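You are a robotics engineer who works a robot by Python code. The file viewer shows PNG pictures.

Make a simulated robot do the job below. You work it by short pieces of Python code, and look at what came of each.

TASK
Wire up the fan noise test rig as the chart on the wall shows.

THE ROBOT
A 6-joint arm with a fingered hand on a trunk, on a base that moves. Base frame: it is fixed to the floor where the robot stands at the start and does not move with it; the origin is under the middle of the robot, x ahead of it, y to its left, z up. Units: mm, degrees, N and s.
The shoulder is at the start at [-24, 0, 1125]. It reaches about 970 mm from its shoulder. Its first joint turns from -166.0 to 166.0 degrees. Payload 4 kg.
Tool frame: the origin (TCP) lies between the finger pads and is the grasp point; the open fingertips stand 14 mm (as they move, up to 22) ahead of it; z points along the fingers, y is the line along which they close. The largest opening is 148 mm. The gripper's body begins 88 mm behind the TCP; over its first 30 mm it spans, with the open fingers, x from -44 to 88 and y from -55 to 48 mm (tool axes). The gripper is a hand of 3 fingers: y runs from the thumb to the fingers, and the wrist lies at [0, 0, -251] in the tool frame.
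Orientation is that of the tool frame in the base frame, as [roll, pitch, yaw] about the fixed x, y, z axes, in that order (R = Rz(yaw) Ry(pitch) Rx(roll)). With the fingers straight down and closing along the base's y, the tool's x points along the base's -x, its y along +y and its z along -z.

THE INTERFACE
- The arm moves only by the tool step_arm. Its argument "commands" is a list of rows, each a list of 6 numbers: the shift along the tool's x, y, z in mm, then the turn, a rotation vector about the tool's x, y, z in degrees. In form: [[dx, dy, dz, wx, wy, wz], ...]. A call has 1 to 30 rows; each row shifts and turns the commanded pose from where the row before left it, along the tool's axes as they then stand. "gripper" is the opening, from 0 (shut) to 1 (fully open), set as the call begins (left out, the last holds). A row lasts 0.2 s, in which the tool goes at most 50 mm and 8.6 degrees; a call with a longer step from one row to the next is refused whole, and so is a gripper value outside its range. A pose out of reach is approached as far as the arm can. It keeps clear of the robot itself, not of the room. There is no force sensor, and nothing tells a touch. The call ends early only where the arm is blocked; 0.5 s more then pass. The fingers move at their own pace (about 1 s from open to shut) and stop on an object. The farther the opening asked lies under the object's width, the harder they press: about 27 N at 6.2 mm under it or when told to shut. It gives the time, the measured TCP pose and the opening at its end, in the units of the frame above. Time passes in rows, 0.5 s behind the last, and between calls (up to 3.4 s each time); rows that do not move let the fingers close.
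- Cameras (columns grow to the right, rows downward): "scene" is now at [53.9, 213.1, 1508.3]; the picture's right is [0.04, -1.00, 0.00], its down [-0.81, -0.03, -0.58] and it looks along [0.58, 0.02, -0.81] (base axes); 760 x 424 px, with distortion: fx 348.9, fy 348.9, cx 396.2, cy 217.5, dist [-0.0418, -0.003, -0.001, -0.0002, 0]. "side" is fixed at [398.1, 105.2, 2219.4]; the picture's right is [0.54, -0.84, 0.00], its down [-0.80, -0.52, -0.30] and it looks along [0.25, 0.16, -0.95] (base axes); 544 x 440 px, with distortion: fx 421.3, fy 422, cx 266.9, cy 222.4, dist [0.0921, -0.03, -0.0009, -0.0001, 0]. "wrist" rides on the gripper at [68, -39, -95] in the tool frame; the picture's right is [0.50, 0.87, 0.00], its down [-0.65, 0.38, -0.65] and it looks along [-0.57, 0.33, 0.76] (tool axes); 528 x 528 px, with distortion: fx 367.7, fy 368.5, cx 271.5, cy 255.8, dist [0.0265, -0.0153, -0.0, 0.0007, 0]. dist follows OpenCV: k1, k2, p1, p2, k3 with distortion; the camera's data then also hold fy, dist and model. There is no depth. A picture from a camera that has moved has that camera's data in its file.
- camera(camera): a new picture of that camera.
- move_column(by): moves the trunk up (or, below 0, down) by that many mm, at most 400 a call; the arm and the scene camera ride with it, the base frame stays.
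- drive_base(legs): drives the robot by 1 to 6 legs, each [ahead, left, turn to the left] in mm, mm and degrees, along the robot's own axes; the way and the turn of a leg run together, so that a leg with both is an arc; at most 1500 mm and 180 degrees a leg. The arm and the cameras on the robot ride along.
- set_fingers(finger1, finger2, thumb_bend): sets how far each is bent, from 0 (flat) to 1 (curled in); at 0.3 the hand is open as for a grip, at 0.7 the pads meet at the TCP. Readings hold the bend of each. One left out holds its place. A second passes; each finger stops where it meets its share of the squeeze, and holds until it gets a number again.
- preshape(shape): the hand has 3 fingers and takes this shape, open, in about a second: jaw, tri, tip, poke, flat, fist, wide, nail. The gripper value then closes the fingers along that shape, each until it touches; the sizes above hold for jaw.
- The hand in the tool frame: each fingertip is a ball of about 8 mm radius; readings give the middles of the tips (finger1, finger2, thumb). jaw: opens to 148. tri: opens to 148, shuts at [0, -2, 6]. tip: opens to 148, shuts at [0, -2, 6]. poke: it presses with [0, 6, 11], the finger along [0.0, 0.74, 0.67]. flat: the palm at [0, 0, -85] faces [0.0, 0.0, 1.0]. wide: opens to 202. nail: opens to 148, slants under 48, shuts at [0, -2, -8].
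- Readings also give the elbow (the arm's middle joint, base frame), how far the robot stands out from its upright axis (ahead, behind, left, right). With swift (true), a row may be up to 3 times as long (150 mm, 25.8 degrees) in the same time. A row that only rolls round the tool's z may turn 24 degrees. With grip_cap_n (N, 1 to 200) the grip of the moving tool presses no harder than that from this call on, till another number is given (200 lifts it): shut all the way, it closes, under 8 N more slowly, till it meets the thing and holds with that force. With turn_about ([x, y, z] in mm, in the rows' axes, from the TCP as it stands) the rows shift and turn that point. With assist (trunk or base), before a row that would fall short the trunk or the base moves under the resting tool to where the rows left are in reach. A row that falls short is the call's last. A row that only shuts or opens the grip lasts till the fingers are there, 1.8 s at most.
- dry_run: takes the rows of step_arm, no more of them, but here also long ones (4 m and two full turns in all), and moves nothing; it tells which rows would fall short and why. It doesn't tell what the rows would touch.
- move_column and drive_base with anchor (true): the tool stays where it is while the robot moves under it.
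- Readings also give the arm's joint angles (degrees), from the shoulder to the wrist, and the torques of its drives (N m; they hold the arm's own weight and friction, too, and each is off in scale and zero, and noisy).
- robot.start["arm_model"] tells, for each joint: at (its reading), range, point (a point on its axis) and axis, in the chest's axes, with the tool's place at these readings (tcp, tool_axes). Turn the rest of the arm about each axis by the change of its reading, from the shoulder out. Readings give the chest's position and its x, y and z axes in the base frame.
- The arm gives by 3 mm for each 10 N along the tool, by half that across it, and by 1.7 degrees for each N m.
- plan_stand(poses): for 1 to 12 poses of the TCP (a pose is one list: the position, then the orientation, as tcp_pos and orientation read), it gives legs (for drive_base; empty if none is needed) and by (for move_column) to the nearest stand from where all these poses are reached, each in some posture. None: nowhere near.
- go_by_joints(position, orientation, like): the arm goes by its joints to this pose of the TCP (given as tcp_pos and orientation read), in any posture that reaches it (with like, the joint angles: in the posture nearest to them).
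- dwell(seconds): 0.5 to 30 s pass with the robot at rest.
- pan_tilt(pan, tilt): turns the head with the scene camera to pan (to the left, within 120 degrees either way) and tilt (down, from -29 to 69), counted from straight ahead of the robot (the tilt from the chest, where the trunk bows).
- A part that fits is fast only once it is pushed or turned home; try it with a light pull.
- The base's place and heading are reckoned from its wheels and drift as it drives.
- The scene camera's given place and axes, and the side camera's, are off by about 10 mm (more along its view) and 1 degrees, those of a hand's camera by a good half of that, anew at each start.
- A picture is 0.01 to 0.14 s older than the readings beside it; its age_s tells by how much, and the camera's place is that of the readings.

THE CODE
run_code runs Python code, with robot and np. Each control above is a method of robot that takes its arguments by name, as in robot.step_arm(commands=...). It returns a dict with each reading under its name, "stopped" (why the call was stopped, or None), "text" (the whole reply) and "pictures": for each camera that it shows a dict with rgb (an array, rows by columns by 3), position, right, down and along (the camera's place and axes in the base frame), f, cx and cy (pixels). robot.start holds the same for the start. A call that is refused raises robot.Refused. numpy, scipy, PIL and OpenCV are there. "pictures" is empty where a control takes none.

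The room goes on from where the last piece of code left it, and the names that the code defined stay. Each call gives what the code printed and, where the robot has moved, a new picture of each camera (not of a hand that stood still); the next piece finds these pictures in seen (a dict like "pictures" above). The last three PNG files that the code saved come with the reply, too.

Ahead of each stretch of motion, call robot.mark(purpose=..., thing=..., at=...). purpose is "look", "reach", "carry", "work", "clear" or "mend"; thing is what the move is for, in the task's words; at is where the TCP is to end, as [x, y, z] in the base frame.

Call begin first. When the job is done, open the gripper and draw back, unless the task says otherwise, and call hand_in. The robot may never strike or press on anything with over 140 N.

Request:
begin()

```text
The code runs in /workdir/runs/start0.
time: 0.0
tcp_pos: [400.1, 38.1, 1190.6]
orientation: [180.0, 0.0, 179.8]
width: 148.0
shape: jaw
bend: [0.3, 0.3, 0.3]
fingertips: [[70.8, 40.5, 6.2], [-71.4, 41.2, 6.6], [-0.5, -82.2, 5.7]]
joint angles: [-5.8, -0.9, 0.0, 98.1, -0.8, 75.2, -84.0]
joint torques: [-0.14, -11.39, 0.75, -7.61, 0.17, -0.17, -0.04]
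elbow: [57.8, 3.2, 1491.7]
trunk travel left (down, up): [-275.0, 42.0]
robot x, y, heading: [-6.3, -4.3, 0.3]
stands out: [482.0, 278.0, 332.0, 260.0]
chest position: [-53.9, -0.6, 1129.2]
chest axes: [[0.9912, 0.0, -0.1322], [0.0, 1.0, 0.0], [0.1322, 0.0, 0.9912]]
head pan, tilt: [2.2, 54.2]
at 0 s; pictures: scene, wrist, side
```

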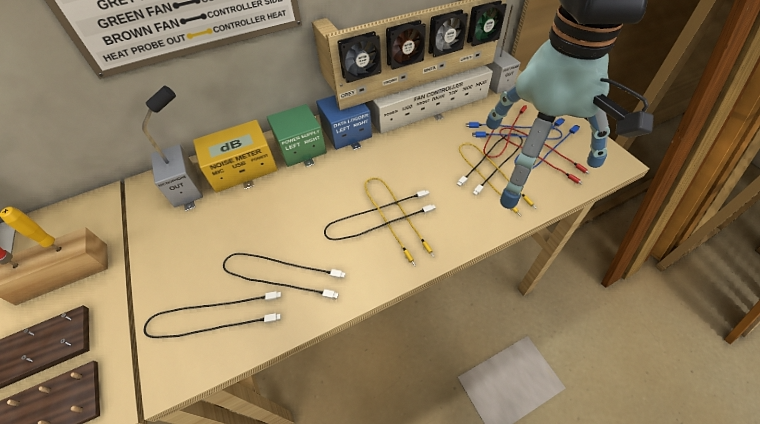

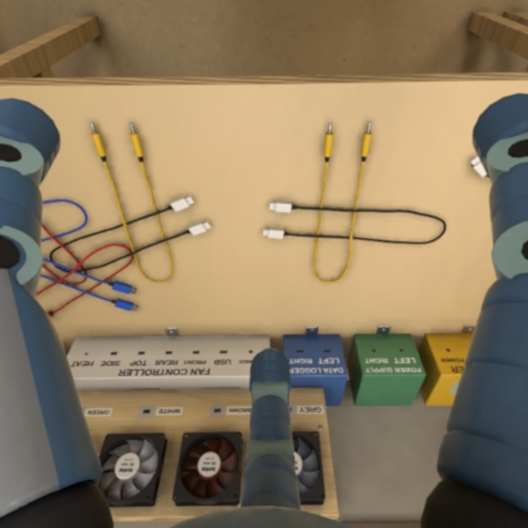

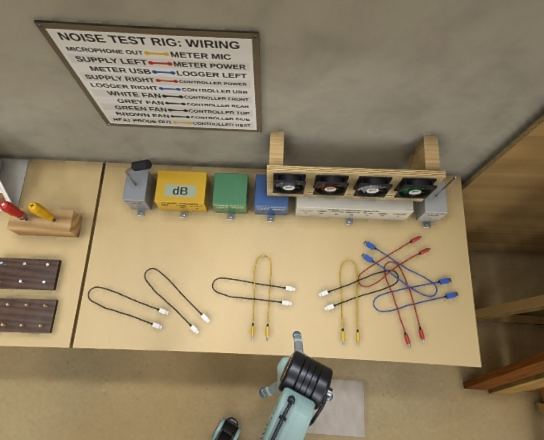

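```python
import numpy as np, cv2, time
from PIL import Image
s=robot.start
for k,v in s.items():
    if k!='pictures': print(k,v)
for k,p in s['pictures'].items():
    print(k,{a:b for a,b in p.items() if a!='rgb'})
def up(rgb,box,sc,name):
    im=Image.fromarray(rgb).crop(box); im=im.resize((int(im.width*sc),int(im.height*sc)),Image.LANCZOS); im.save(name)
up(s['pictures']['side']['rgb'],(20,10,280,140),5,'a.png')
up(s['pictures']['side']['rgb'],(70,120,490,380),3.5,'b.png')
up(s['pictures']['scene']['rgb'],(130,0,630,350),3,'c.png')
```

```text
stopped None
text time: 0.0
tcp_pos: [400.1, 38.1, 1190.6]
orientation: [180.0, 0.0, 179.8]
width: 148.0
shape: jaw
bend: [0.3, 0.3, 0.3]
fingertips: [[70.8, 40.5, 6.2], [-71.4, 41.2, 6.6], [-0.5, -82.2, 5.7]]
joint angles: [-5.8, -0.9, 0.0, 98.1, -0.8, 75.2, -84.0]
joint torques: [-0.14, -11.39, 0.75, -7.61, 0.17, -0.17, -0.04]
elbow: [57.8, 3.2, 1491.7]
trunk travel left (down, up): [-275.0, 42.0]
robot x, y, heading: [-6.3, -4.3, 0.3]
stands out: [482.0, 278.0, 332.0, 260.0]
chest position: [-53.9, -0.6, 1129.2]
chest axes: [[0.9912, 0.0, -0.1322], [0.0, 1.0, 0.0], [0.1322, 0.0, 0.9912]]
head pan, tilt: [2.2, 54.2]
time 0.0
tcp_pos [400.1, 38.1, 1190.6]
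orientation [180.0, 0.0, 179.8]
width 148.0
shape jaw
bend [0.3, 0.3, 0.3]
fingertips [[70.8, 40.5, 6.2], [-71.4, 41.2, 6.6], [-0.5, -82.2, 5.7]]
joint angles [-5.8, -0.9, 0.0, 98.1, -0.8, 75.2, -84.0]
joint torques [-0.14, -11.39, 0.75, -7.61, 0.17, -0.17, -0.04]
elbow [57.8, 3.2, 1491.7]
trunk travel left (down, up) [-275.0, 42.0]
robot x, y, heading [-6.3, -4.3, 0.3]
stands out [482.0, 278.0, 332.0, 260.0]
chest position [-53.9, -0.6, 1129.2]
chest axes [[0.9912, 0.0, -0.1322], [0.0, 1.0, 0.0], [0.1322, 0.0, 0.9912]]
head pan, tilt [2.2, 54.2]
arm_model {'at': [-5.8, -0.89, 0.0, 98.08, -0.79, 75.21, -83.99], 'range': [[-164.0, 164.0], [-84.0, 118.0], [0.0, 0.0], [2.0, 147.0], [-164.0, 164.0], [-115.0, 115.0], [-172.0, 172.0]], 'point': [[30.0, 0.0, -167.5], [30.0, 0.0, 0.0], [28.3, -0.2, 112.3], [62.0, 3.3, 374.9], [175.9, 14.8, 398.8], [407.9, 38.4, 369.4], [417.2, 38.4, 300.0]], 'axis': [[0.0, 0.0, -1.0], [-0.101, 0.9949, 0.0], [0.0, 0.0, 0.0], [-0.101, 0.9949, 0.0], [0.9871, 0.1002, -0.1252], [-0.1027, 0.9946, -0.0136], [0.133, 0.0002, -0.9911]], 'slides': [False, False, False, False, False, False, False], 'tcp': [441.2, 38.4, 121.0], 'tool_axes': [[-0.9911, 0.0011, -0.133], [0.0011, 1.0, 0.0003], [0.133, 0.0002, -0.9911]]}
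scene {'position': array([  53.9,  213.1, 1508.3]), 'right': array([ 0.0378, -0.9993,  0.    ]), 'down': array([-0.8107, -0.0307, -0.5847]), 'along': array([ 0.5843,  0.0221, -0.8113]), 'f': 348.9, 'cx': 396.2, 'cy': 217.5, 'fy': 348.9, 'dist': array([-0.0418, -0.003 , -0.001 , -0.0002,  0.    ]), 'model': 'radial', 'age_s': 0.113}
wrist {'position': array([3.3180e+02, 6.0000e-01, 1.2864e+03]), 'right': array([-4.976e-01,  8.675e-01, -3.000e-04]), 'down': array([0.6556, 0.3762, 0.6547]), 'along': array([ 0.5681,  0.3256, -0.7558]), 'f': 367.7, 'cx': 271.5, 'cy': 255.8, 'fy': 368.5, 'dist': array([ 0.0265, -0.0153, -0.    ,  0.0007,  0.    ]), 'model': 'radial', 'age_s': 0.109}
side {'position': array([ 398.1,  105.2, 2219.4]), 'right': array([ 0.5407, -0.8412,  0.    ]), 'down': array([-0.8021, -0.5156, -0.3014]), 'along': array([ 0.2535,  0.163 , -0.9535]), 'f': 421.3, 'cx': 266.9, 'cy': 222.4, 'fy': 422.0, 'dist': array([ 0.0921, -0.03  , -0.0009, -0.0001,  0.    ]), 'model': 'radial', 'age_s': 0.11}
at 0 s; pictures: a.png, b.png, c.png
```

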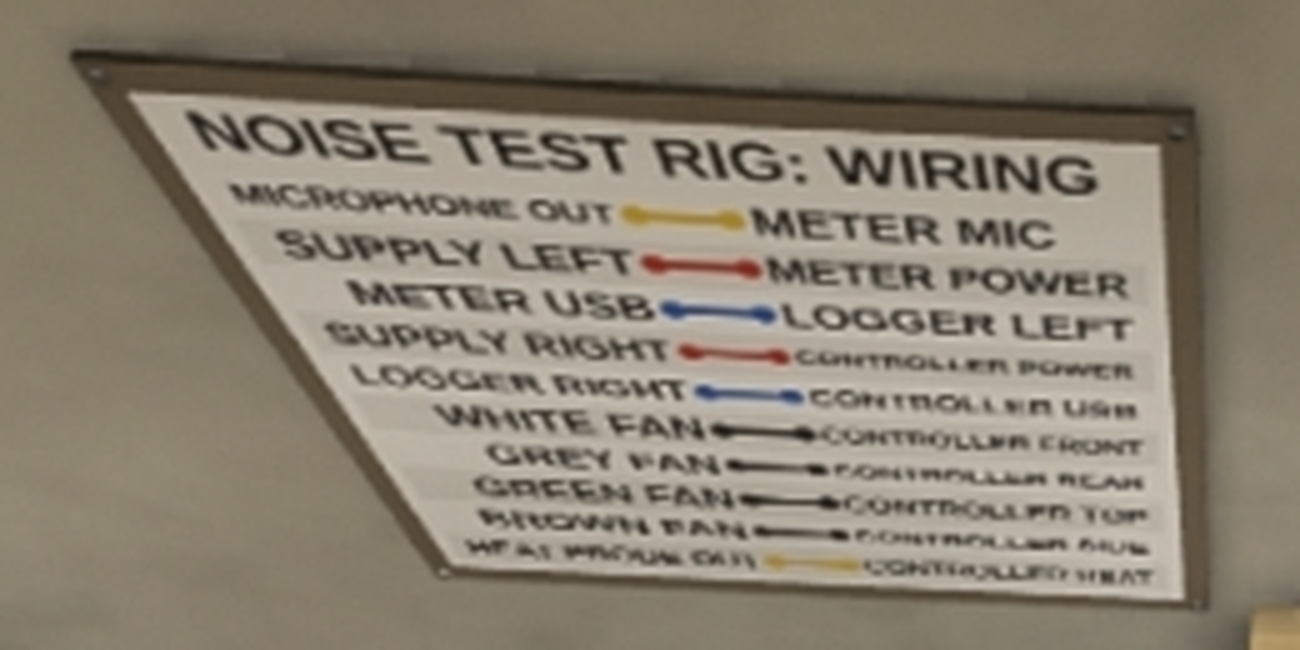

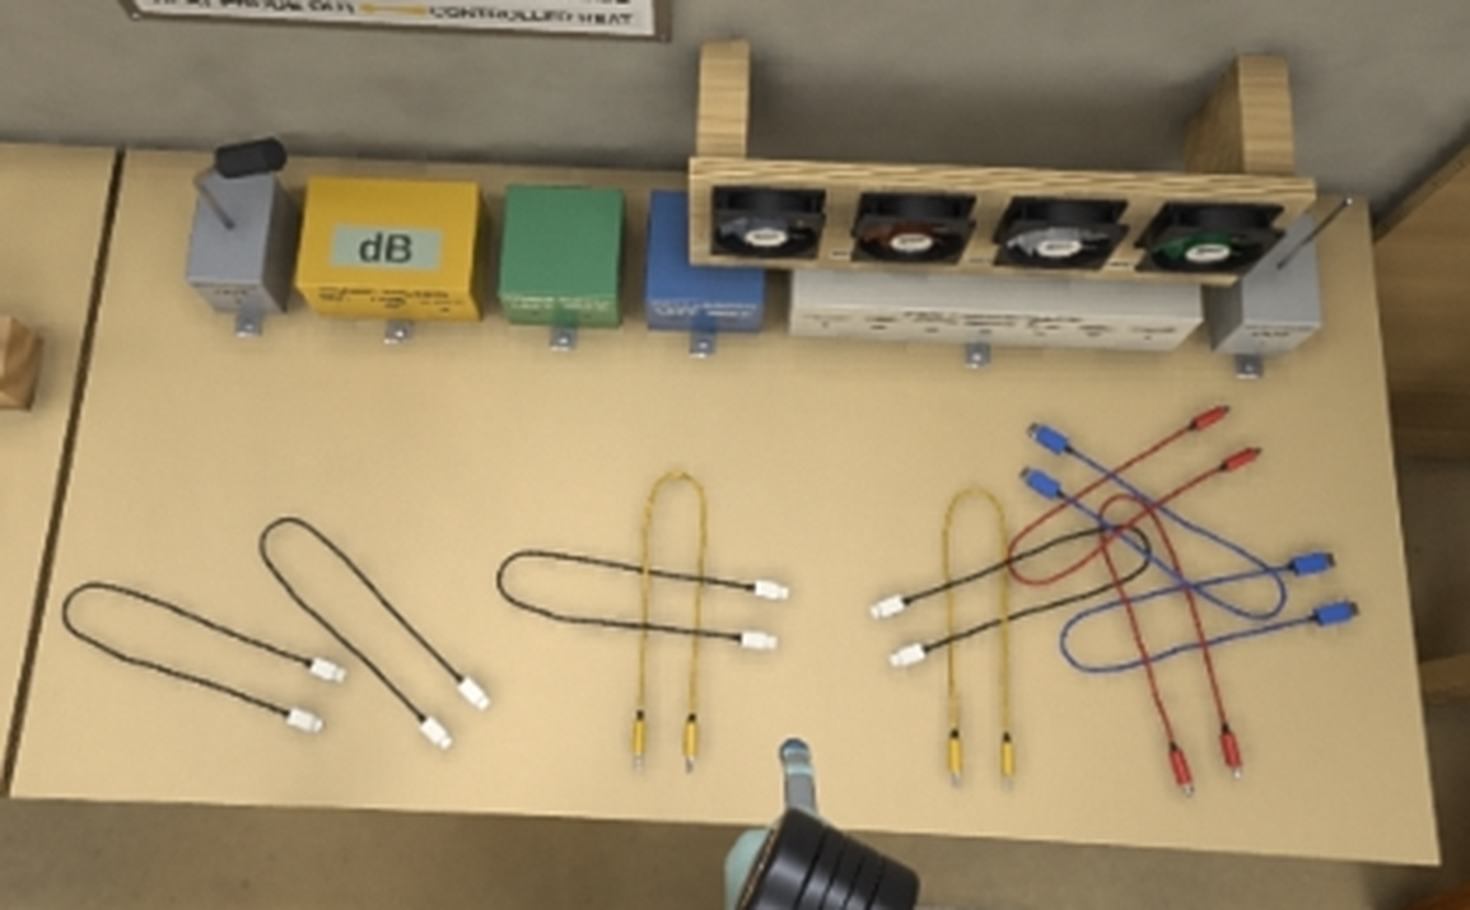

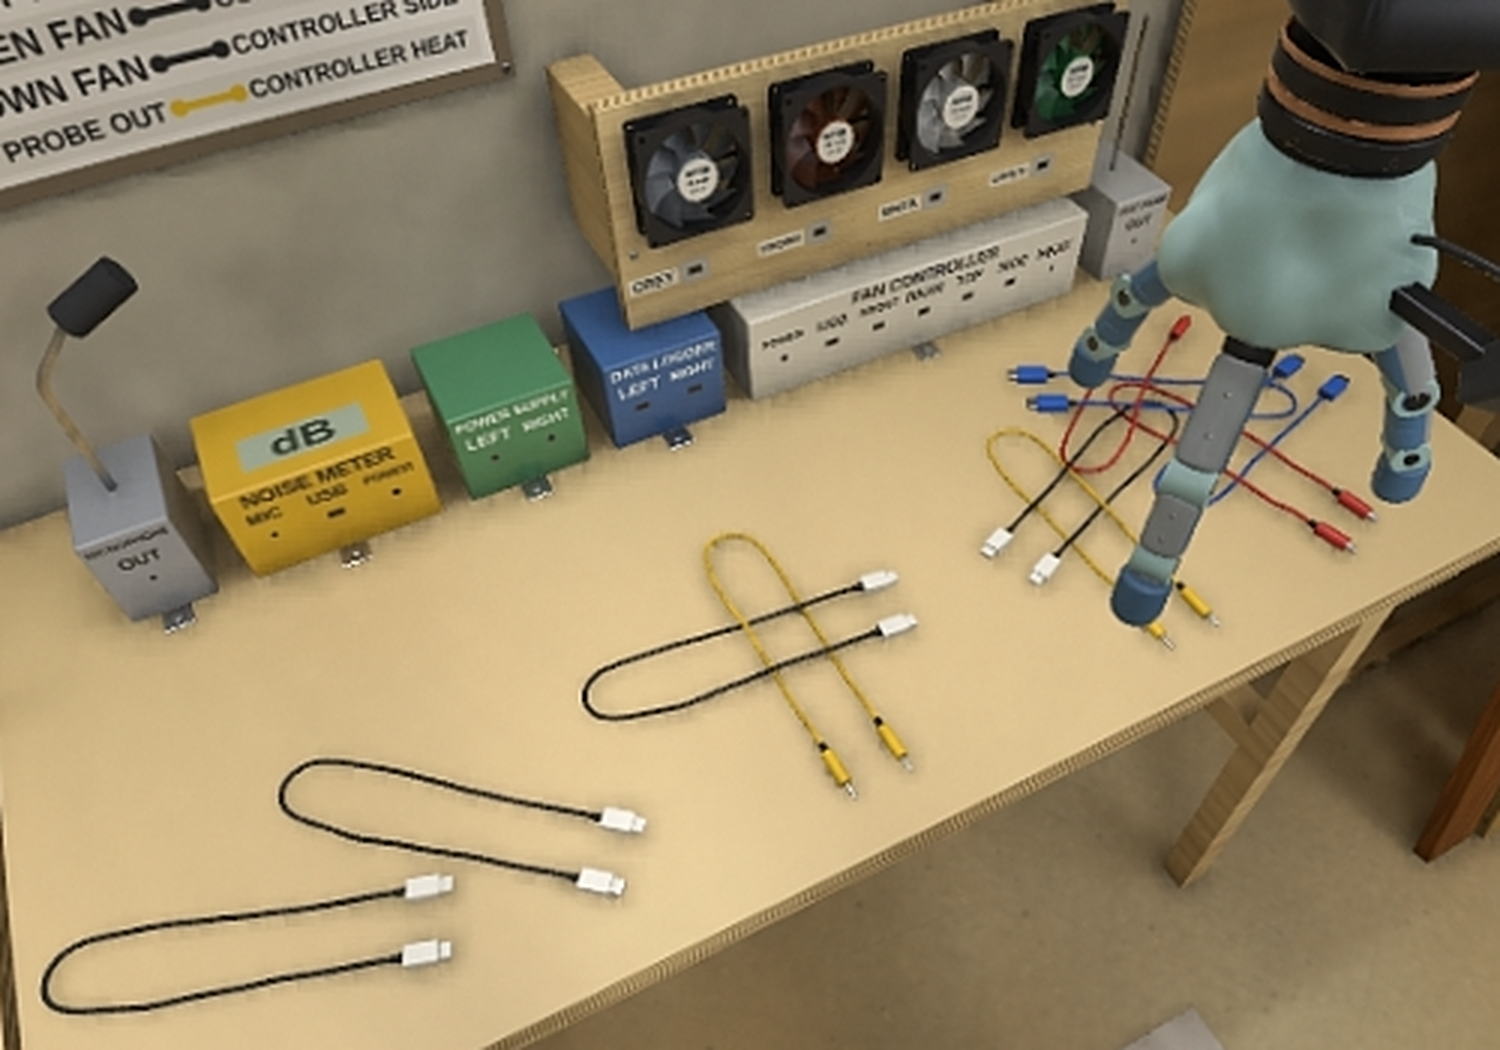

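```python
lib = r'''
import numpy as np, cv2, time, pickle
from PIL import Image, ImageDraw
from scipy.spatial.transform import Rotation as Rot
from scipy.optimize import least_squares
np.set_printoptions(precision=2,suppress=True,linewidth=160)
def Kof(p): return np.array([[p['f'],0,p['cx']],[0,p['fy'],p['cy']],[0,0,1.]])
def Rc(p):
    M=np.array([p['right'],p['down'],p['along']],float).T
    u,_,vt=np.linalg.svd(M); return u@vt
def proj(p,X):
    X=np.atleast_2d(np.array(X,float)); c=(X-p['position'])@Rc(p)
    x=c[:,0]/c[:,2]; y=c[:,1]/c[:,2]; k1,k2,p1,p2,k3=p['dist']; r2=x*x+y*y
    d=1+k1*r2+k2*r2*r2
    xd=x*d+2*p1*x*y+p2*(r2+2*x*x); yd=y*d+p1*(r2+2*y*y)+2*p2*x*y
    return np.c_[p['f']*xd+p['cx'],p['fy']*yd+p['cy']]
def ray(p,uv):
    uv=np.atleast_2d(np.array(uv,float))
    n=cv2.undistortPointsIter(uv.reshape(-1,1,2),Kof(p),np.array(p['dist'],float),None,None,(3,30,1e-9)).reshape(-1,2)
    d=np.c_[n,np.ones(len(n))]@Rc(p).T
    return d/np.linalg.norm(d,axis=1)[:,None]
def onplane(p,uv,P0,n):
    d=ray(p,uv); n=np.array(n,float); t=((np.array(P0,float)-p['position'])@n)/(d@n)
    return p['position']+d*t[:,None]
def onz(p,uv,z): return onplane(p,uv,[0,0,z],[0,0,1])
def tri(obs):
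    A=np.zeros((3,3));b=np.zeros(3)
    for p,uv in obs:
        d=ray(p,uv)[0];M=np.eye(3)-np.outer(d,d);A+=M;b+=M@p['position']
    X=np.linalg.solve(A,b)
    return X,[np.round(proj(p,X)[0]-uv,1) for p,uv in obs]
def crop(rgb,box,sc,grid=0,marks=None,gain=None):
    im=Image.fromarray(rgb).crop(box); im=im.resize((int(im.width*sc),int(im.height*sc)),Image.BICUBIC)
    if gain is not None:
        im=Image.fromarray((255*(np.array(im)/255.)**gain).astype(np.uint8))
    d=ImageDraw.Draw(im)
    if grid:
        for x in range((box[0]//grid+1)*grid,box[2],grid):
            X=(x-box[0]+.5)*sc; d.line([X,0,X,7],fill=(255,0,255)); d.text((X+2,7),str(x),fill=(255,0,255))
            for y in range((box[1]//grid+1)*grid,box[3],grid):
                Y=(y-box[1]+.5)*sc; d.ellipse([X-1,Y-1,X+1,Y+1],fill=(255,0,255))
        for y in range((box[1]//grid+1)*grid,box[3],grid):
            Y=(y-box[1]+.5)*sc; d.line([0,Y,7,Y],fill=(255,0,255)); d.text((9,Y-5),str(y),fill=(255,0,255))
    if marks is not None:
        for u,v in marks:
            X=(u-box[0]+.5)*sc;Y=(v-box[1]+.5)*sc
            d.line([X-4,Y,X+4,Y],fill=(0,255,0));d.line([X,Y-4,X,Y+4],fill=(0,255,0))
    return im
def Rof(o): return Rot.from_euler('xyz',o,degrees=True).as_matrix()
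def eul(R): return Rot.from_matrix(R).as_euler('xyz',degrees=True)
'''
open('lib1.py','w').write(lib); exec(lib)
S0=s['pictures']
def fromcrop(x,y,box,sc): return np.array([x/sc+box[0]-.5,y/sc+box[1]-.5])
sd=lambda x,y: fromcrop(x,y,(70,120),3.5)
sc_=lambda x,y: fromcrop(x,y,(130,0),3)
pts={'w1':((303,719),(422,953),None),'w2':((324,669),(425,886),None),'w3':((433,731),(598,882),None),'w4':((472,692),(620,820),None),
'w5':((756,640),(895,626),(276,234)),'w6':((768,590),(877,581),(283,208)),'w7':((889,607),(997,541),(199,229)),'w8':((909,654),(1046,568),(180,204)),
'y1':((639,738),(836,767),(366,145)),'y2':((691,740),(892,741),(329,145)),'y4':((1007,758),(1197,603),(99,145)),
'b1':((1050,438),(1033,374),(123,305)),'b2':((1042,484),(1052,403),(122,287)),
'scr_mic':((248,327),(179,621),None),'scr_meter':((398,333),(355,557),None),'scr_sup':((563,340),(538,489),(382,329)),'scr_log':((702,345),(679,438),(313,330)),'scr_ctl':((977,356),(927,351),(171,331))}
for k,(a,b,c) in pts.items():
    o=[(S0['side'],sd(*a)),(S0['scene'],sc_(*b))]
    if c: o.append((S0['wrist'],np.array(c,float)))
    print(k,*tri(o), tri([o[0],o[2]])[0] if c else '', tri([o[1],o[2]])[0] if c else '')
crop(S0['wrist']['rgb'],(20,60,500,528),2.5,grid=20).save('a.png')
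```

```text
w1 [287.   462.69 835.14] [array([-3. , -0.8]), array([ 5.1, -0.7])]  
w2 [332.79 472.24 837.23] [array([-2.6, -0.8]), array([ 4.4, -0.5])]  
w3 [342.96 356.64 829.31] [array([-2.1, -1.1]), array([3.6, 0.1])]  
w4 [390.05 347.05 830.99] [array([-2.2, -1.2]), array([3.7, 0.1])]  
w5 [568.   152.32 877.86] [array([-2. , -2.4]), array([  2.9, -10.6]), array([  6.1, -19.8])] [558.73 139.46 939.67] [586.02 160.7  854.8 ]
w6 [608.86 166.44 826.34] [array([-3.1,  0.9]), array([1.3, 4.5]), array([-7.5, 10.1])] [614.64 170.19 792.19] [585.76 165.74 853.4 ]
w7 [661.37  64.83 848.04] [array([-2.1, -1.5]), array([ 1.5, -2.3]), array([-1.3, -5.2])] [655.22  62.18 868.79] [666.61  68.81 841.97]
w8 [635.81  26.22 844.66] [array([-1.5, -1.4]), array([ 1.1, -2.4]), array([-0.7, -5.8])] [629.74  25.11 866.98] [643.29  28.6  835.8 ]
y1 [439.16 196.48 843.68] [array([-2.5, -1.8]), array([ 2.3, -2.6]), array([-0.7, -6.7])] [436.79 185.24 881.05] [443.46 203.75 833.58]
y2 [462.81 156.   843.14] [array([-2.5, -1.7]), array([ 1.9, -2.5]), array([-1.5, -6.4])] [458.86 147.03 881.49] [466.54 162.13 834.93]
y4 [606.02 -93.76 840.63] [array([-1.2, -1.6]), array([ 0.1, -2.4]), array([-2.2, -7.7])] [601.1  -90.37 862.17] [614.99 -94.62 829.49]
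b1 [882.3   14.56 848.17] [array([-1.4, -0.8]), array([ 0.9, -2.3]), array([-0.4, -4. ])] [877.48  13.81 860.68] [874.79  18.01 853.94]
b2 [839.01   0.4  848.36] [array([-1.7, -1. ]), array([ 1., -2.]), array([-0.9, -3.9])] [834.31  -0.34 860.64] [834.31   4.16 852.26]
scr_mic [555.83 736.07 833.13] [array([-2.7, -0.4]), array([ 3.9, -0.5])]  
scr_meter [632.07 610.6  829.42] [array([-2.4, -0.7]), array([ 3.5, -0.1])]  
scr_sup [713.69 465.11 841.32] [array([-1.8, -1. ]), array([ 2.7, -2. ]), array([ 1.1, -3. ])] [710.34 454.67 854.97] [725.65 477.86 828.93]
scr_log [780.54 347.36 844.83] [array([-2.3, -0.7]), array([ 1.9, -2. ]), array([-0.7, -2.9])] [776.28 340.12 858.06] [784.44 353.74 840.45]
scr_ctl [918.1  114.46 843.4 ] [array([-1.8, -0.9]), array([ 1.5, -2. ]), array([-0.3, -3.3])] [912.68 111.49 855.66] [918.73 117.91 842.73]
at 0 s; pictures: a.png
```

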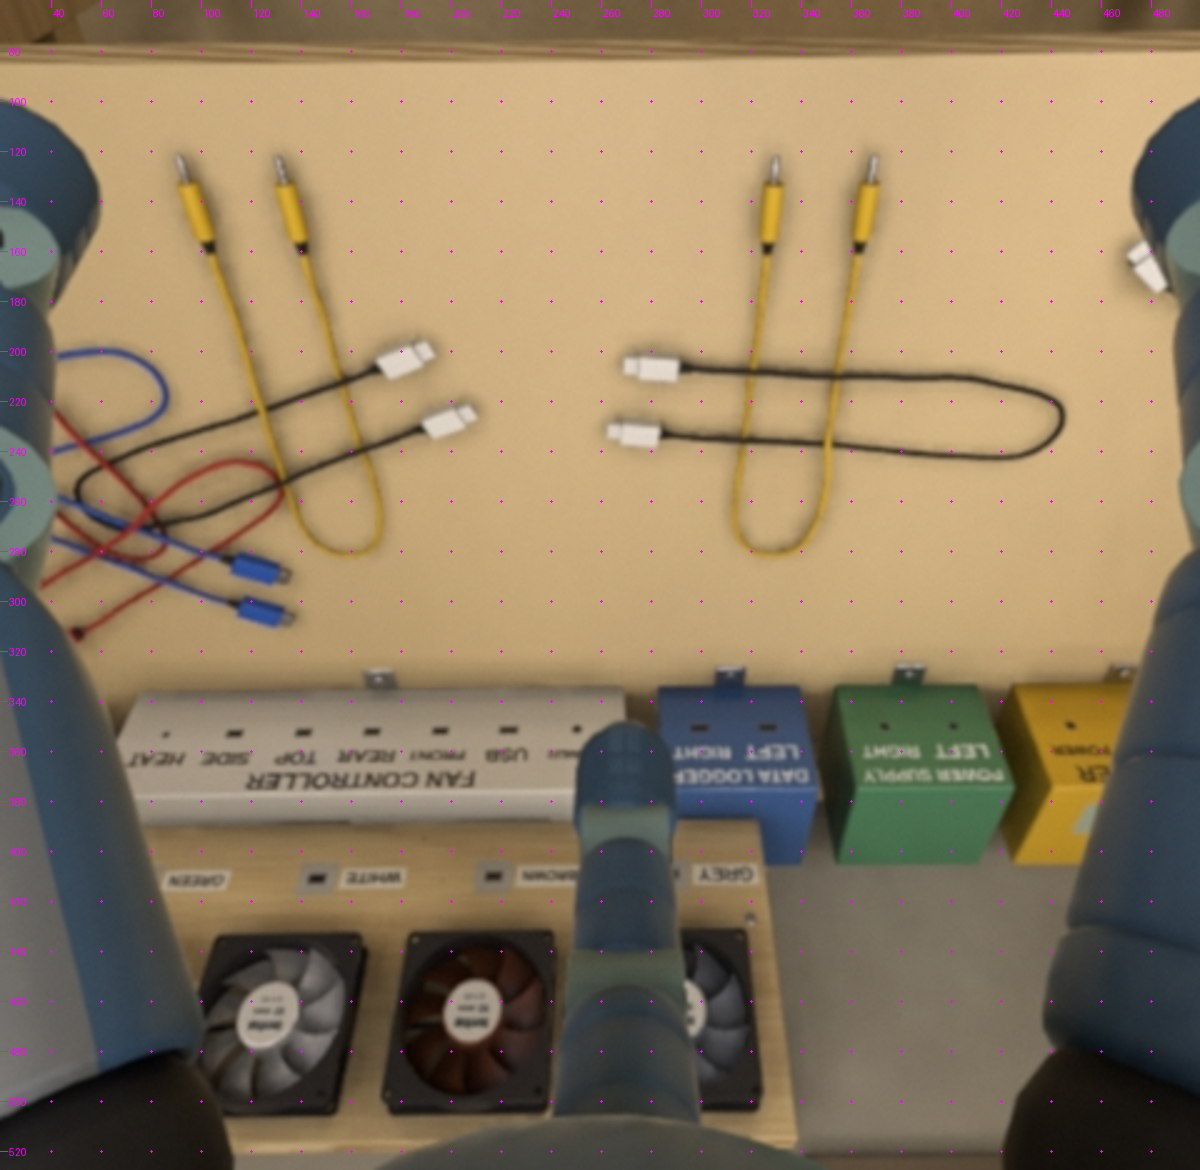

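```python
lib2=r'''
AM=robot.start['arm_model']
def fk_chest(q):
    R=np.eye(3);t=np.zeros(3)
    for i in range(7):
        a=np.array(AM['axis'][i],float)
        if not a.any(): continue
        a/=np.linalg.norm(a);p=np.array(AM['point'][i],float)
        Ri=Rot.from_rotvec(a*np.radians(q[i]-AM['at'][i])).as_matrix()
        t=t+R@(p-Ri@p); R=R@Ri
    return R@np.array(AM['tcp'])+t, R@np.array(AM['tool_axes']).T
def fk(q,ch):
    p,R=fk_chest(q); C=np.array(ch[1]).T
    return np.array(ch[0])+C@p, C@R
JI=[0,1,3,4,5,6]
LO=np.array([AM['range'][i][0] for i in JI]);HI=np.array([AM['range'][i][1] for i in JI])
def ik(p,R,q0,ch,lim=True):
    def f(x):
        q=np.zeros(7);q[JI]=x;pp,RR=fk(q,ch)
        return np.r_[pp-p,200*Rot.from_matrix(RR@R.T).as_rotvec()]
    x0=np.array(q0,float)[JI]
    r=least_squares(f,np.clip(x0,LO+.01,HI-.01),bounds=(LO,HI),max_nfev=60) if lim else least_squares(f,x0,method='lm',max_nfev=400)
    q=np.zeros(7);q[JI]=r.x
    return q,np.linalg.norm(r.fun)
'''
open('lib2.py','w').write(lib2); exec(lib2)
ch0=(s['chest position'],s['chest axes'])
print(fk(s['joint angles'],ch0))
a=np.radians(30.2);Bm=np.array([[np.cos(a),np.sin(a),0],[-np.sin(a),np.cos(a),0],[0,0,1]])
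print('edge',onz(S0['scene'],[(144,419),(400,289),(649,167)],838)@Bm.T)
print('edge side',onz(S0['side'],[sd(10,797),sd(1438,863),sd(1365,200),sd(125,150)],838)@Bm.T)
print('sheet',onz(S0['scene'],[(458,377),(528,337),(565,384),(495,423)],0)@Bm.T)
print('leg foot',onz(S0['scene'],[(525,294)],0)@Bm.T)
sock={'mic':(153,578),'m_mic':(274,535),'m_usb':(336,513),'m_pow':(396,492),'s_l':(494,457),'s_r':(551,438),'l_l':(642,407),'l_r':(695,389),'c_pow':(784,358),'c_usb':(832,342),'c_front':(878,326),'c_rear':(923,311),'c_top':(967,297),'c_side':(1010,282),'c_heat':(1051,268),'heat':(1133,241),'grey':(695,269),'brown':(820,231),'white':(935,197),'green':(1043,164)}
sw={'m_pow':(447.5,349.5),'s_l':(400.7,349.7),'s_r':(373,350),'l_l':(326.5,350.3),'l_r':(299.5,350.3),'c_pow':(250,351),'c_usb':(223,351.4),'c_front':(195.6,351.8),'c_rear':(168,352),'c_top':(141,352.5),'c_side':(113.3,353),'c_heat':(85.7,353.2),'brown':(217,409.8),'white':(146.4,410.8)}
for k in sock:
    X=onplane(S0['scene'],sc_(*sock[k]),Bm[0]*865,Bm[0])[0]
    print(k,Bm@X, Bm@tri([(S0['scene'],sc_(*sock[k])),(S0['wrist'],np.array(sw[k]))])[0] if k in sw else '')
for k,(a_,b,c) in pts.items(): print(k,Bm@onz(S0['scene'],sc_(*b),842)[0])
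crop(S0['side']['rgb'],(170,320,400,440),5).save('a.png')
crop(S0['scene']['rgb'],(440,60,640,230),6,grid=20).save('b.png')
crop(S0['side']['rgb'],(310,225,470,355),7,grid=20).save('c.png')
```

```text
(array([ 399.35,   37.75, 1190.76]), array([[-1.,  0.,  0.],
       [ 0.,  1.,  0.],
       [-0., -0., -1.]]))
edge [[ 405.99  514.98  838.  ]
 [ 415.64    8.72  838.  ]
 [ 405.93 -755.93  838.  ]]
edge side [[ 404.49  490.44  838.  ]
 [ 406.33 -755.85  838.  ]
 [1029.88 -754.98  838.  ]
 [1030.38  492.7   838.  ]]
sheet [[ 293.92 -200.69    0.  ]
 [ 284.42 -556.97    0.  ]
 [  62.65 -565.32    0.  ]
 [  87.93 -232.78    0.  ]]
leg foot [[ 446.53 -675.28    0.  ]]
mic [865.   364.6  875.96] 
m_mic [865.   267.58 875.99] 
m_usb [865.   216.04 876.14] 
m_pow [865.   164.94 876.1 ] [879.19 163.95 869.14]
s_l [865.    78.21 876.98] [879.01  75.79 869.98]
s_r [865.    26.19 876.18] [877.18  23.11 871.39]
l_l [865.   -60.35 875.76] [876.53 -64.58 872.  ]
l_r [ 865.   -112.78  875.55] [ 872.15 -116.04  875.28]
c_pow [ 865.   -204.54  876.25] [ 872.49 -208.84  875.96]
c_usb [ 865.   -256.07  875.89] [ 868.81 -258.78  878.99]
c_front [ 865.   -306.9   876.39] [ 868.18 -309.52  880.  ]
c_rear [ 865.   -358.16  876.16] [ 867.01 -360.25  880.84]
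c_top [ 865.   -409.93  875.18] [ 860.22 -406.93  886.04]
c_side [ 865.   -461.82  875.89] [ 856.06 -455.01  889.96]
c_heat [ 865.   -512.83  876.26] [ 853.49 -503.16  892.13]
heat [ 865.   -619.92  875.92] 
grey [ 865.   -123.44  997.27] 
brown [ 865.   -240.98  997.18] [ 901.28 -262.38  975.61]
white [ 865.   -357.63  996.61] [ 894.91 -380.79  979.64]
green [ 865.   -475.64  997.57] 
w1 [480.65 263.91 842.  ]
w2 [525.63 248.5  842.  ]
w3 [473.4  142.67 842.  ]
w4 [509.86 111.46 842.  ]
w5 [ 566.32 -148.66  842.  ]
w6 [ 613.41 -159.68  842.  ]
w7 [ 603.52 -272.6   842.  ]
w8 [ 559.19 -291.79  842.  ]
y1 [475.77 -44.02 842.  ]
y2 [475.5  -91.39 842.  ]
y4 [ 470.24 -379.51  842.  ]
b1 [ 768.34 -428.16  842.  ]
b2 [ 725.06 -419.33  842.  ]
scr_mic [844.59 362.97 842.  ]
scr_meter [844.26 216.87 842.  ]
scr_sup [846.5   52.02 842.  ]
scr_log [847.26 -85.46 842.  ]
scr_ctl [ 846.49 -355.    842.  ]
at 0 s; pictures: a.png, b.png, c.png
```

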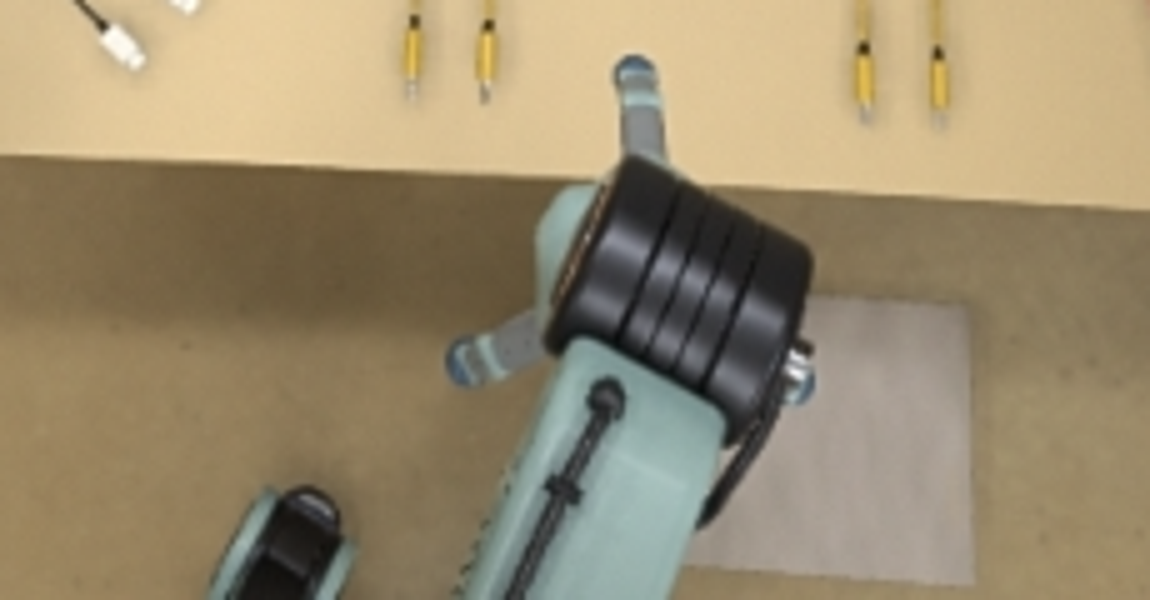

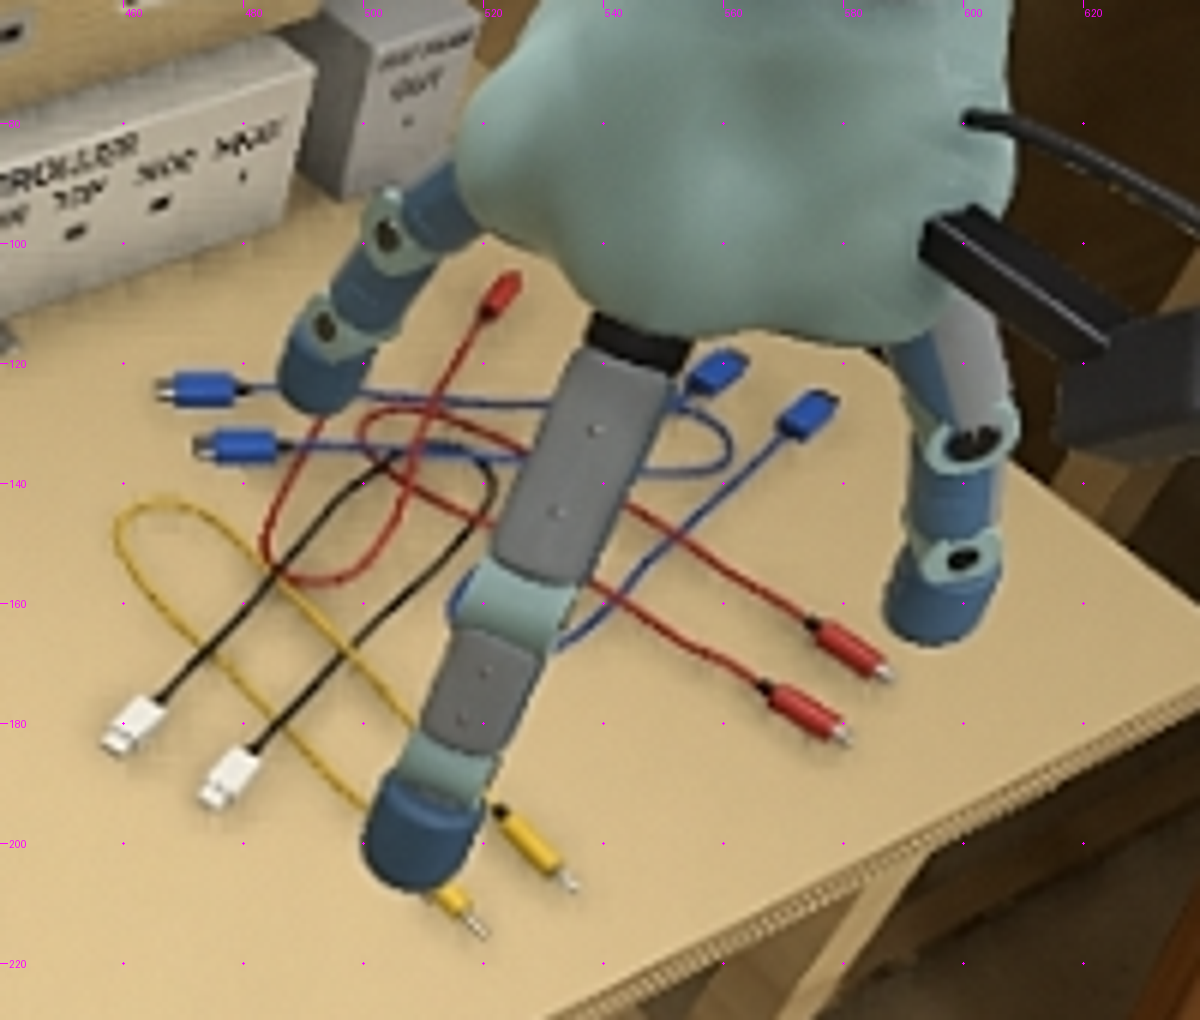

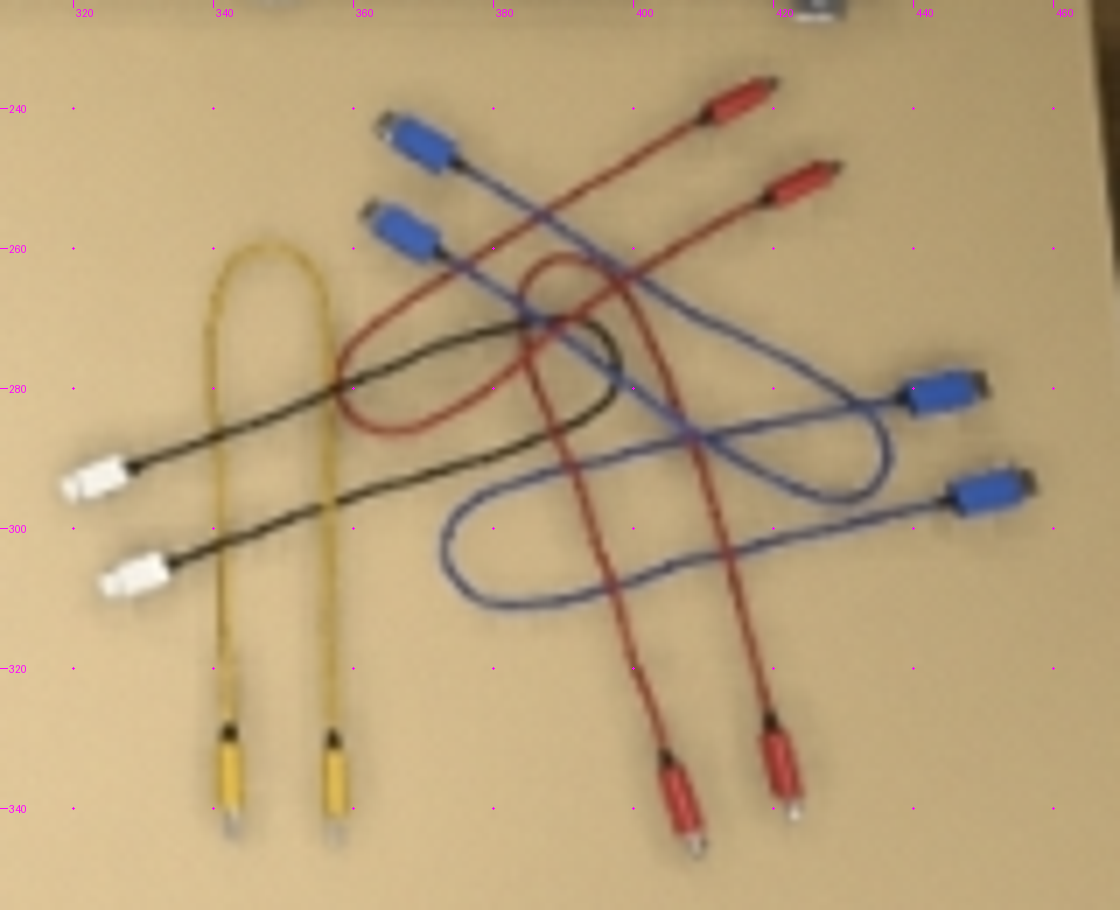

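```python
robot.mark(purpose="reach",thing="yellow cable for the microphone",at=[400,38,1010])
r=robot.move_column(by=-180)
print(r['text'])
```

```text
time: 2.8
tcp_pos: [399.4, 38.4, 1011.7]
orientation: [-179.9, -0.2, 180.0]
width: 148.0
shape: jaw
bend: [0.3, 0.3, 0.3]
fingertips: [[70.8, 40.5, 6.2], [-71.4, 41.2, 6.6], [-0.5, -82.2, 5.7]]
joint angles: [-6.3, -4.8, 0.0, 96.4, -1.4, 76.0, -83.5]
joint torques: [0.09, -11.21, 0.82, -7.72, 0.2, -0.25, -0.09]
elbow: [58.0, 2.9, 1308.0]
trunk travel left (down, up): [-95.0, 222.0]
robot x, y, heading: [-6.3, -4.3, 0.3]
stands out: [481.0, 317.0, 332.0, 260.0]
chest position: [-61.3, 0.7, 950.6]
chest axes: [[0.976, 0.0, -0.2176], [0.0, 1.0, 0.0], [0.2176, 0.0, 0.976]]
head pan, tilt: [2.2, 54.2]
at 3 s; pictures: scene, wrist, side
```

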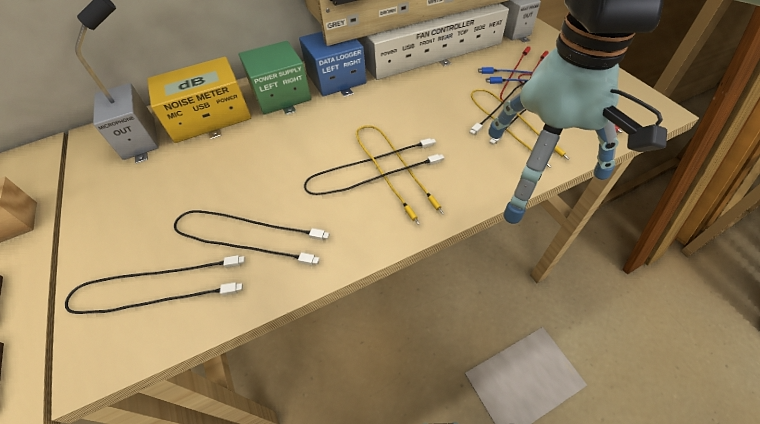

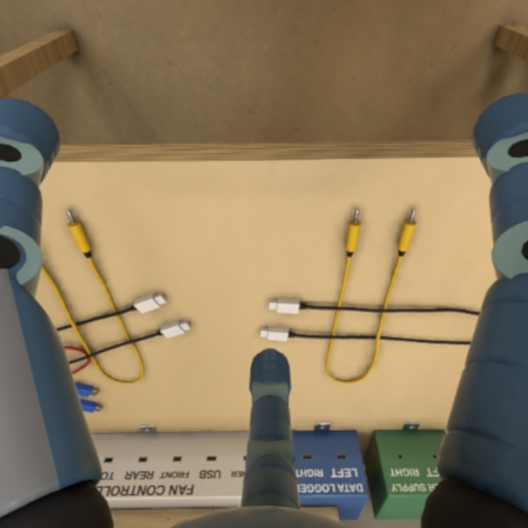

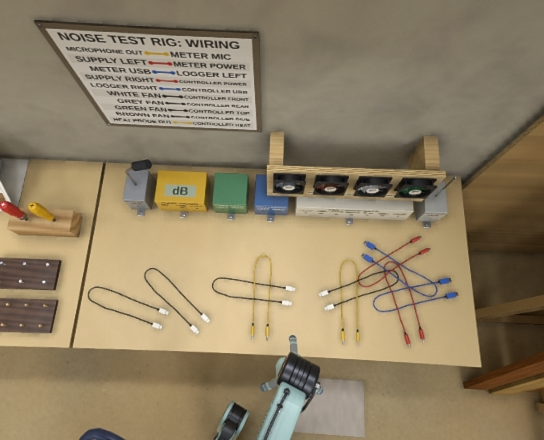

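```python
LOG=[]
def keep(tag,r,pics): 
    LOG.append(dict(tag=tag,r={k:v for k,v in r.items() if k!='pictures'},pics=dict(pics))); return len(LOG)-1
keep('start',s,S0); keep('low',r,seen)
robot.mark(purpose="reach",thing="yellow cable for the microphone",at=[467,342,1012])
r=robot.drive_base(legs=[[168,66,29.9]])
print(r['text'])
```

```text
time: 4.9
tcp_pos: [474.7, 336.3, 1010.6]
orientation: [180.0, -0.1, -150.4]
width: 148.0
shape: jaw
bend: [0.3, 0.3, 0.3]
fingertips: [[70.8, 40.5, 6.2], [-71.4, 41.2, 6.6], [-0.5, -82.2, 5.7]]
joint angles: [-6.2, -4.7, 0.0, 96.5, -1.4, 75.8, -83.5]
joint torques: [0.31, -11.89, 0.69, -7.29, 0.21, -0.1, -0.07]
elbow: [195.0, 135.2, 1309.7]
trunk travel left (down, up): [-96.0, 221.0]
robot x, y, heading: [147.3, 105.4, 29.8]
stands out: [482.0, 317.0, 332.0, 260.0]
chest position: [93.2, 75.7, 950.4]
chest axes: [[0.848, 0.4831, -0.218], [-0.495, 0.8689, 0.0], [0.1894, 0.1079, 0.976]]
head pan, tilt: [2.2, 54.2]
at 5 s; pictures: scene, wrist, side
```

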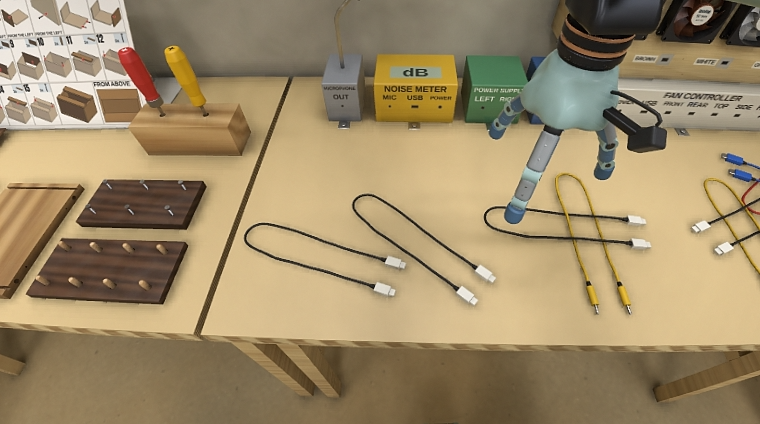

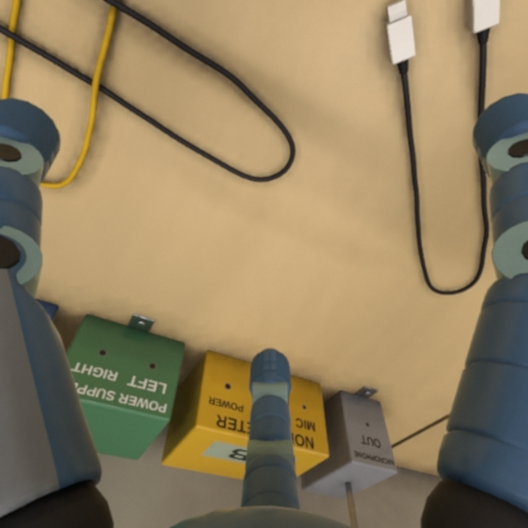

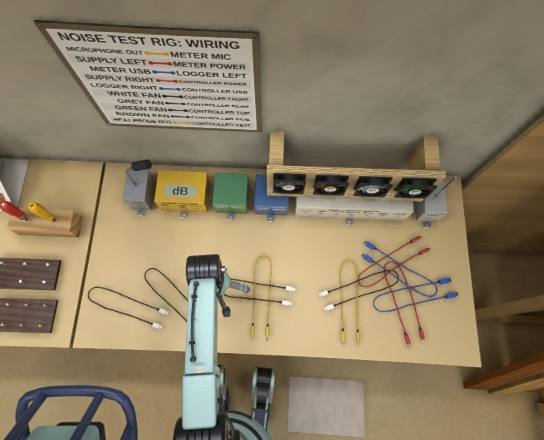

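```python
keep('drove',r,seen)
robot.mark(purpose="look",thing="chart on the wall",at=[475,336,1011])
r=robot.pan_tilt(pan=0,tilt=5)
pc=robot.camera(camera='scene')['pictures']['scene']
crop(pc['rgb'],(200,0,600,300),2.5).save('a.png')
r=robot.pan_tilt(pan=-28,tilt=40)
robot.mark(purpose="reach",thing="yellow cable for the microphone",at=[475,336,1011])
r=robot.preshape(shape='nail'); print(r['fingertips'],r['bend'],r['width'])
r=robot.step_arm(commands=[[0]*6],gripper=0.2); print(r['text'])
```

```text
[[70.8, 40.5, 6.2], [-71.4, 41.2, 6.6], [-0.5, -82.2, 5.7]] [0.3, 0.3, 0.3] 148.0
time: 11.3
tcp_pos: [474.7, 336.6, 1010.7]
orientation: [180.0, -0.1, -150.4]
width: 32.1
shape: nail
bend: [0.66, 0.66, 0.55]
fingertips: [[21.2, 11.6, -7.4], [-20.4, 12.1, -7.7], [-0.3, -24.0, -8.2]]
joint angles: [-6.2, -4.7, 0.0, 96.5, -1.3, 75.8, -83.5]
joint torques: [-0.1, -11.64, 0.83, -7.44, 0.15, -0.15, -0.05]
elbow: [195.0, 135.2, 1309.7]
joints allow a turn about the tool's z of: [250.0, -80.0]
trunk travel left (down, up): [-96.0, 221.0]
robot x, y, heading: [147.6, 105.7, 29.8]
stands out: [469.0, 317.0, 362.0, 260.0]
chest position: [93.3, 75.9, 950.4]
chest axes: [[0.8478, 0.4835, -0.2177], [-0.4954, 0.8687, 0.0], [0.1891, 0.1078, 0.976]]
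head pan, tilt: [-28.0, 39.9]
at 11 s; pictures: scene, wrist, side, a.png
```

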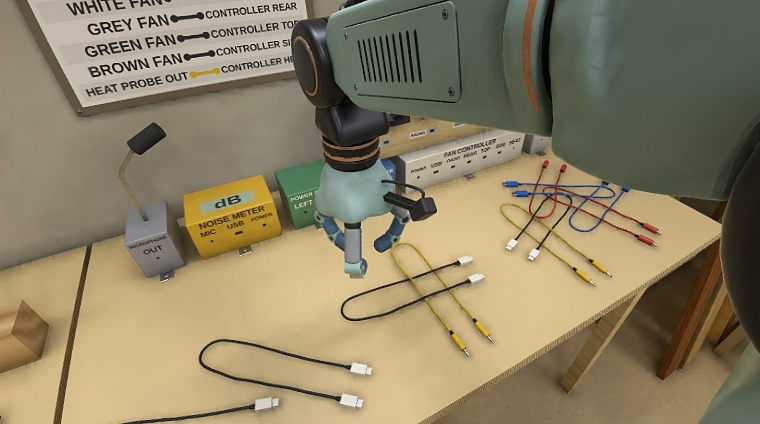

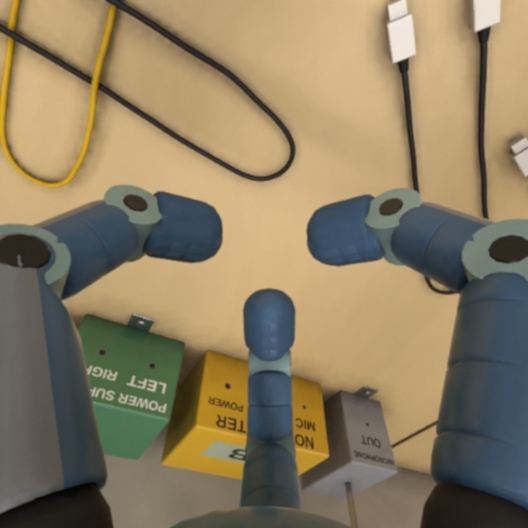

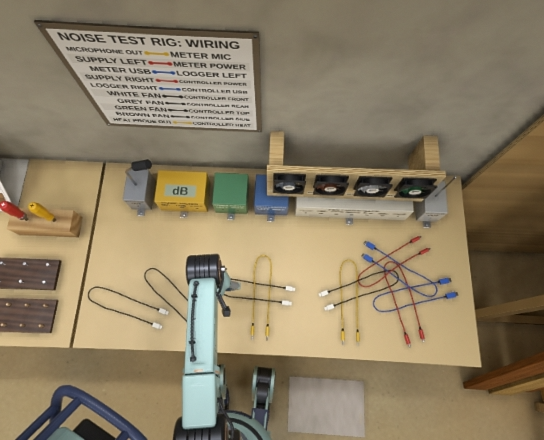

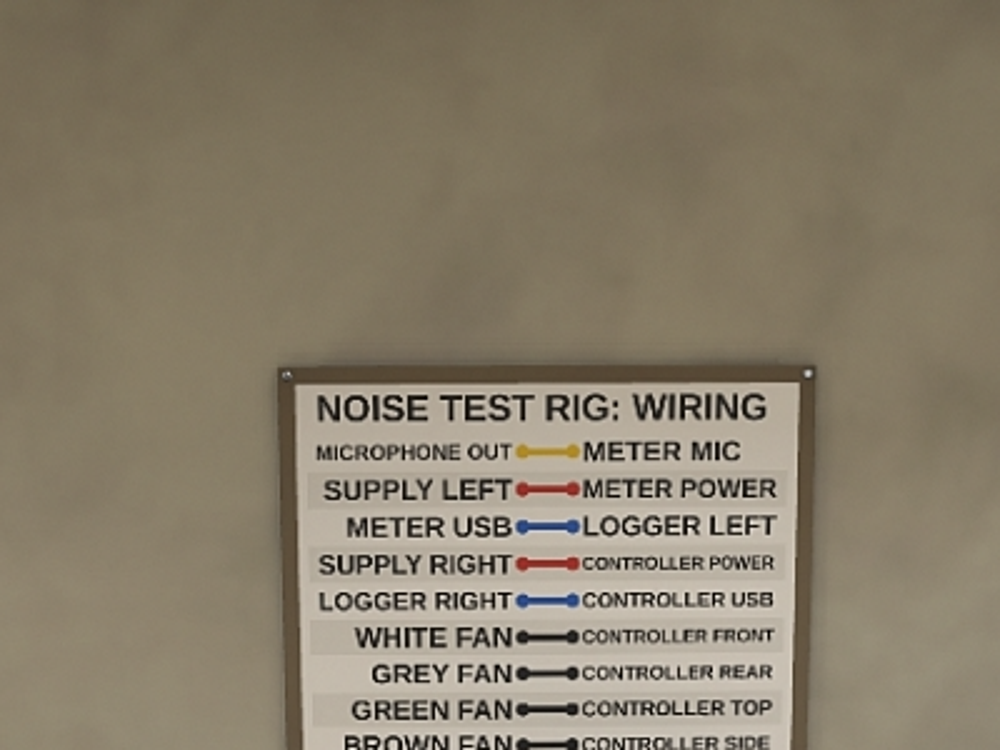

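```python
keep('nail',r,seen)
W=seen['wrist']
def toolcam(p,r):
    R=Rof(r['orientation']);t=np.array(r['tcp_pos']);q=dict(p)
    q['position']=R.T@(p['position']-t)
    for k in ('right','down','along'): q[k]=R.T@p[k]
    return q
TC=toolcam(W,r); print({k:TC[k] for k in ('position','right','down','along')})
TC0=toolcam(S0['wrist'],s); print({k:TC0[k] for k in ('position','right','down','along')})
crop(W['rgb'],(0,150,528,528),2.6,grid=20,marks=proj(TC,r['fingertips'])).save('a.png')
crop(seen['scene']['rgb'],(290,130,460,300),6,grid=20,marks=proj(seen['scene'],np.array(r['fingertips'])@Rof(r['orientation']).T+r['tcp_pos'])).save('b.png')
crop(S0['wrist']['rgb'],(0,80,528,528),2.2,grid=20,marks=proj(TC,s['fingertips'])).save('c.png')
```

```text
{'position': array([ 66.77, -37.27, -95.08]), 'right': array([ 0.5 ,  0.87, -0.  ]), 'down': array([-0.66,  0.38, -0.65]), 'along': array([-0.57,  0.33,  0.76])}
{'position': array([ 68.17, -37.74, -95.8 ]), 'right': array([0.5 , 0.87, 0.  ]), 'down': array([-0.65,  0.38, -0.65]), 'along': array([-0.57,  0.33,  0.76])}
at 11 s; pictures: a.png, b.png, c.png
```

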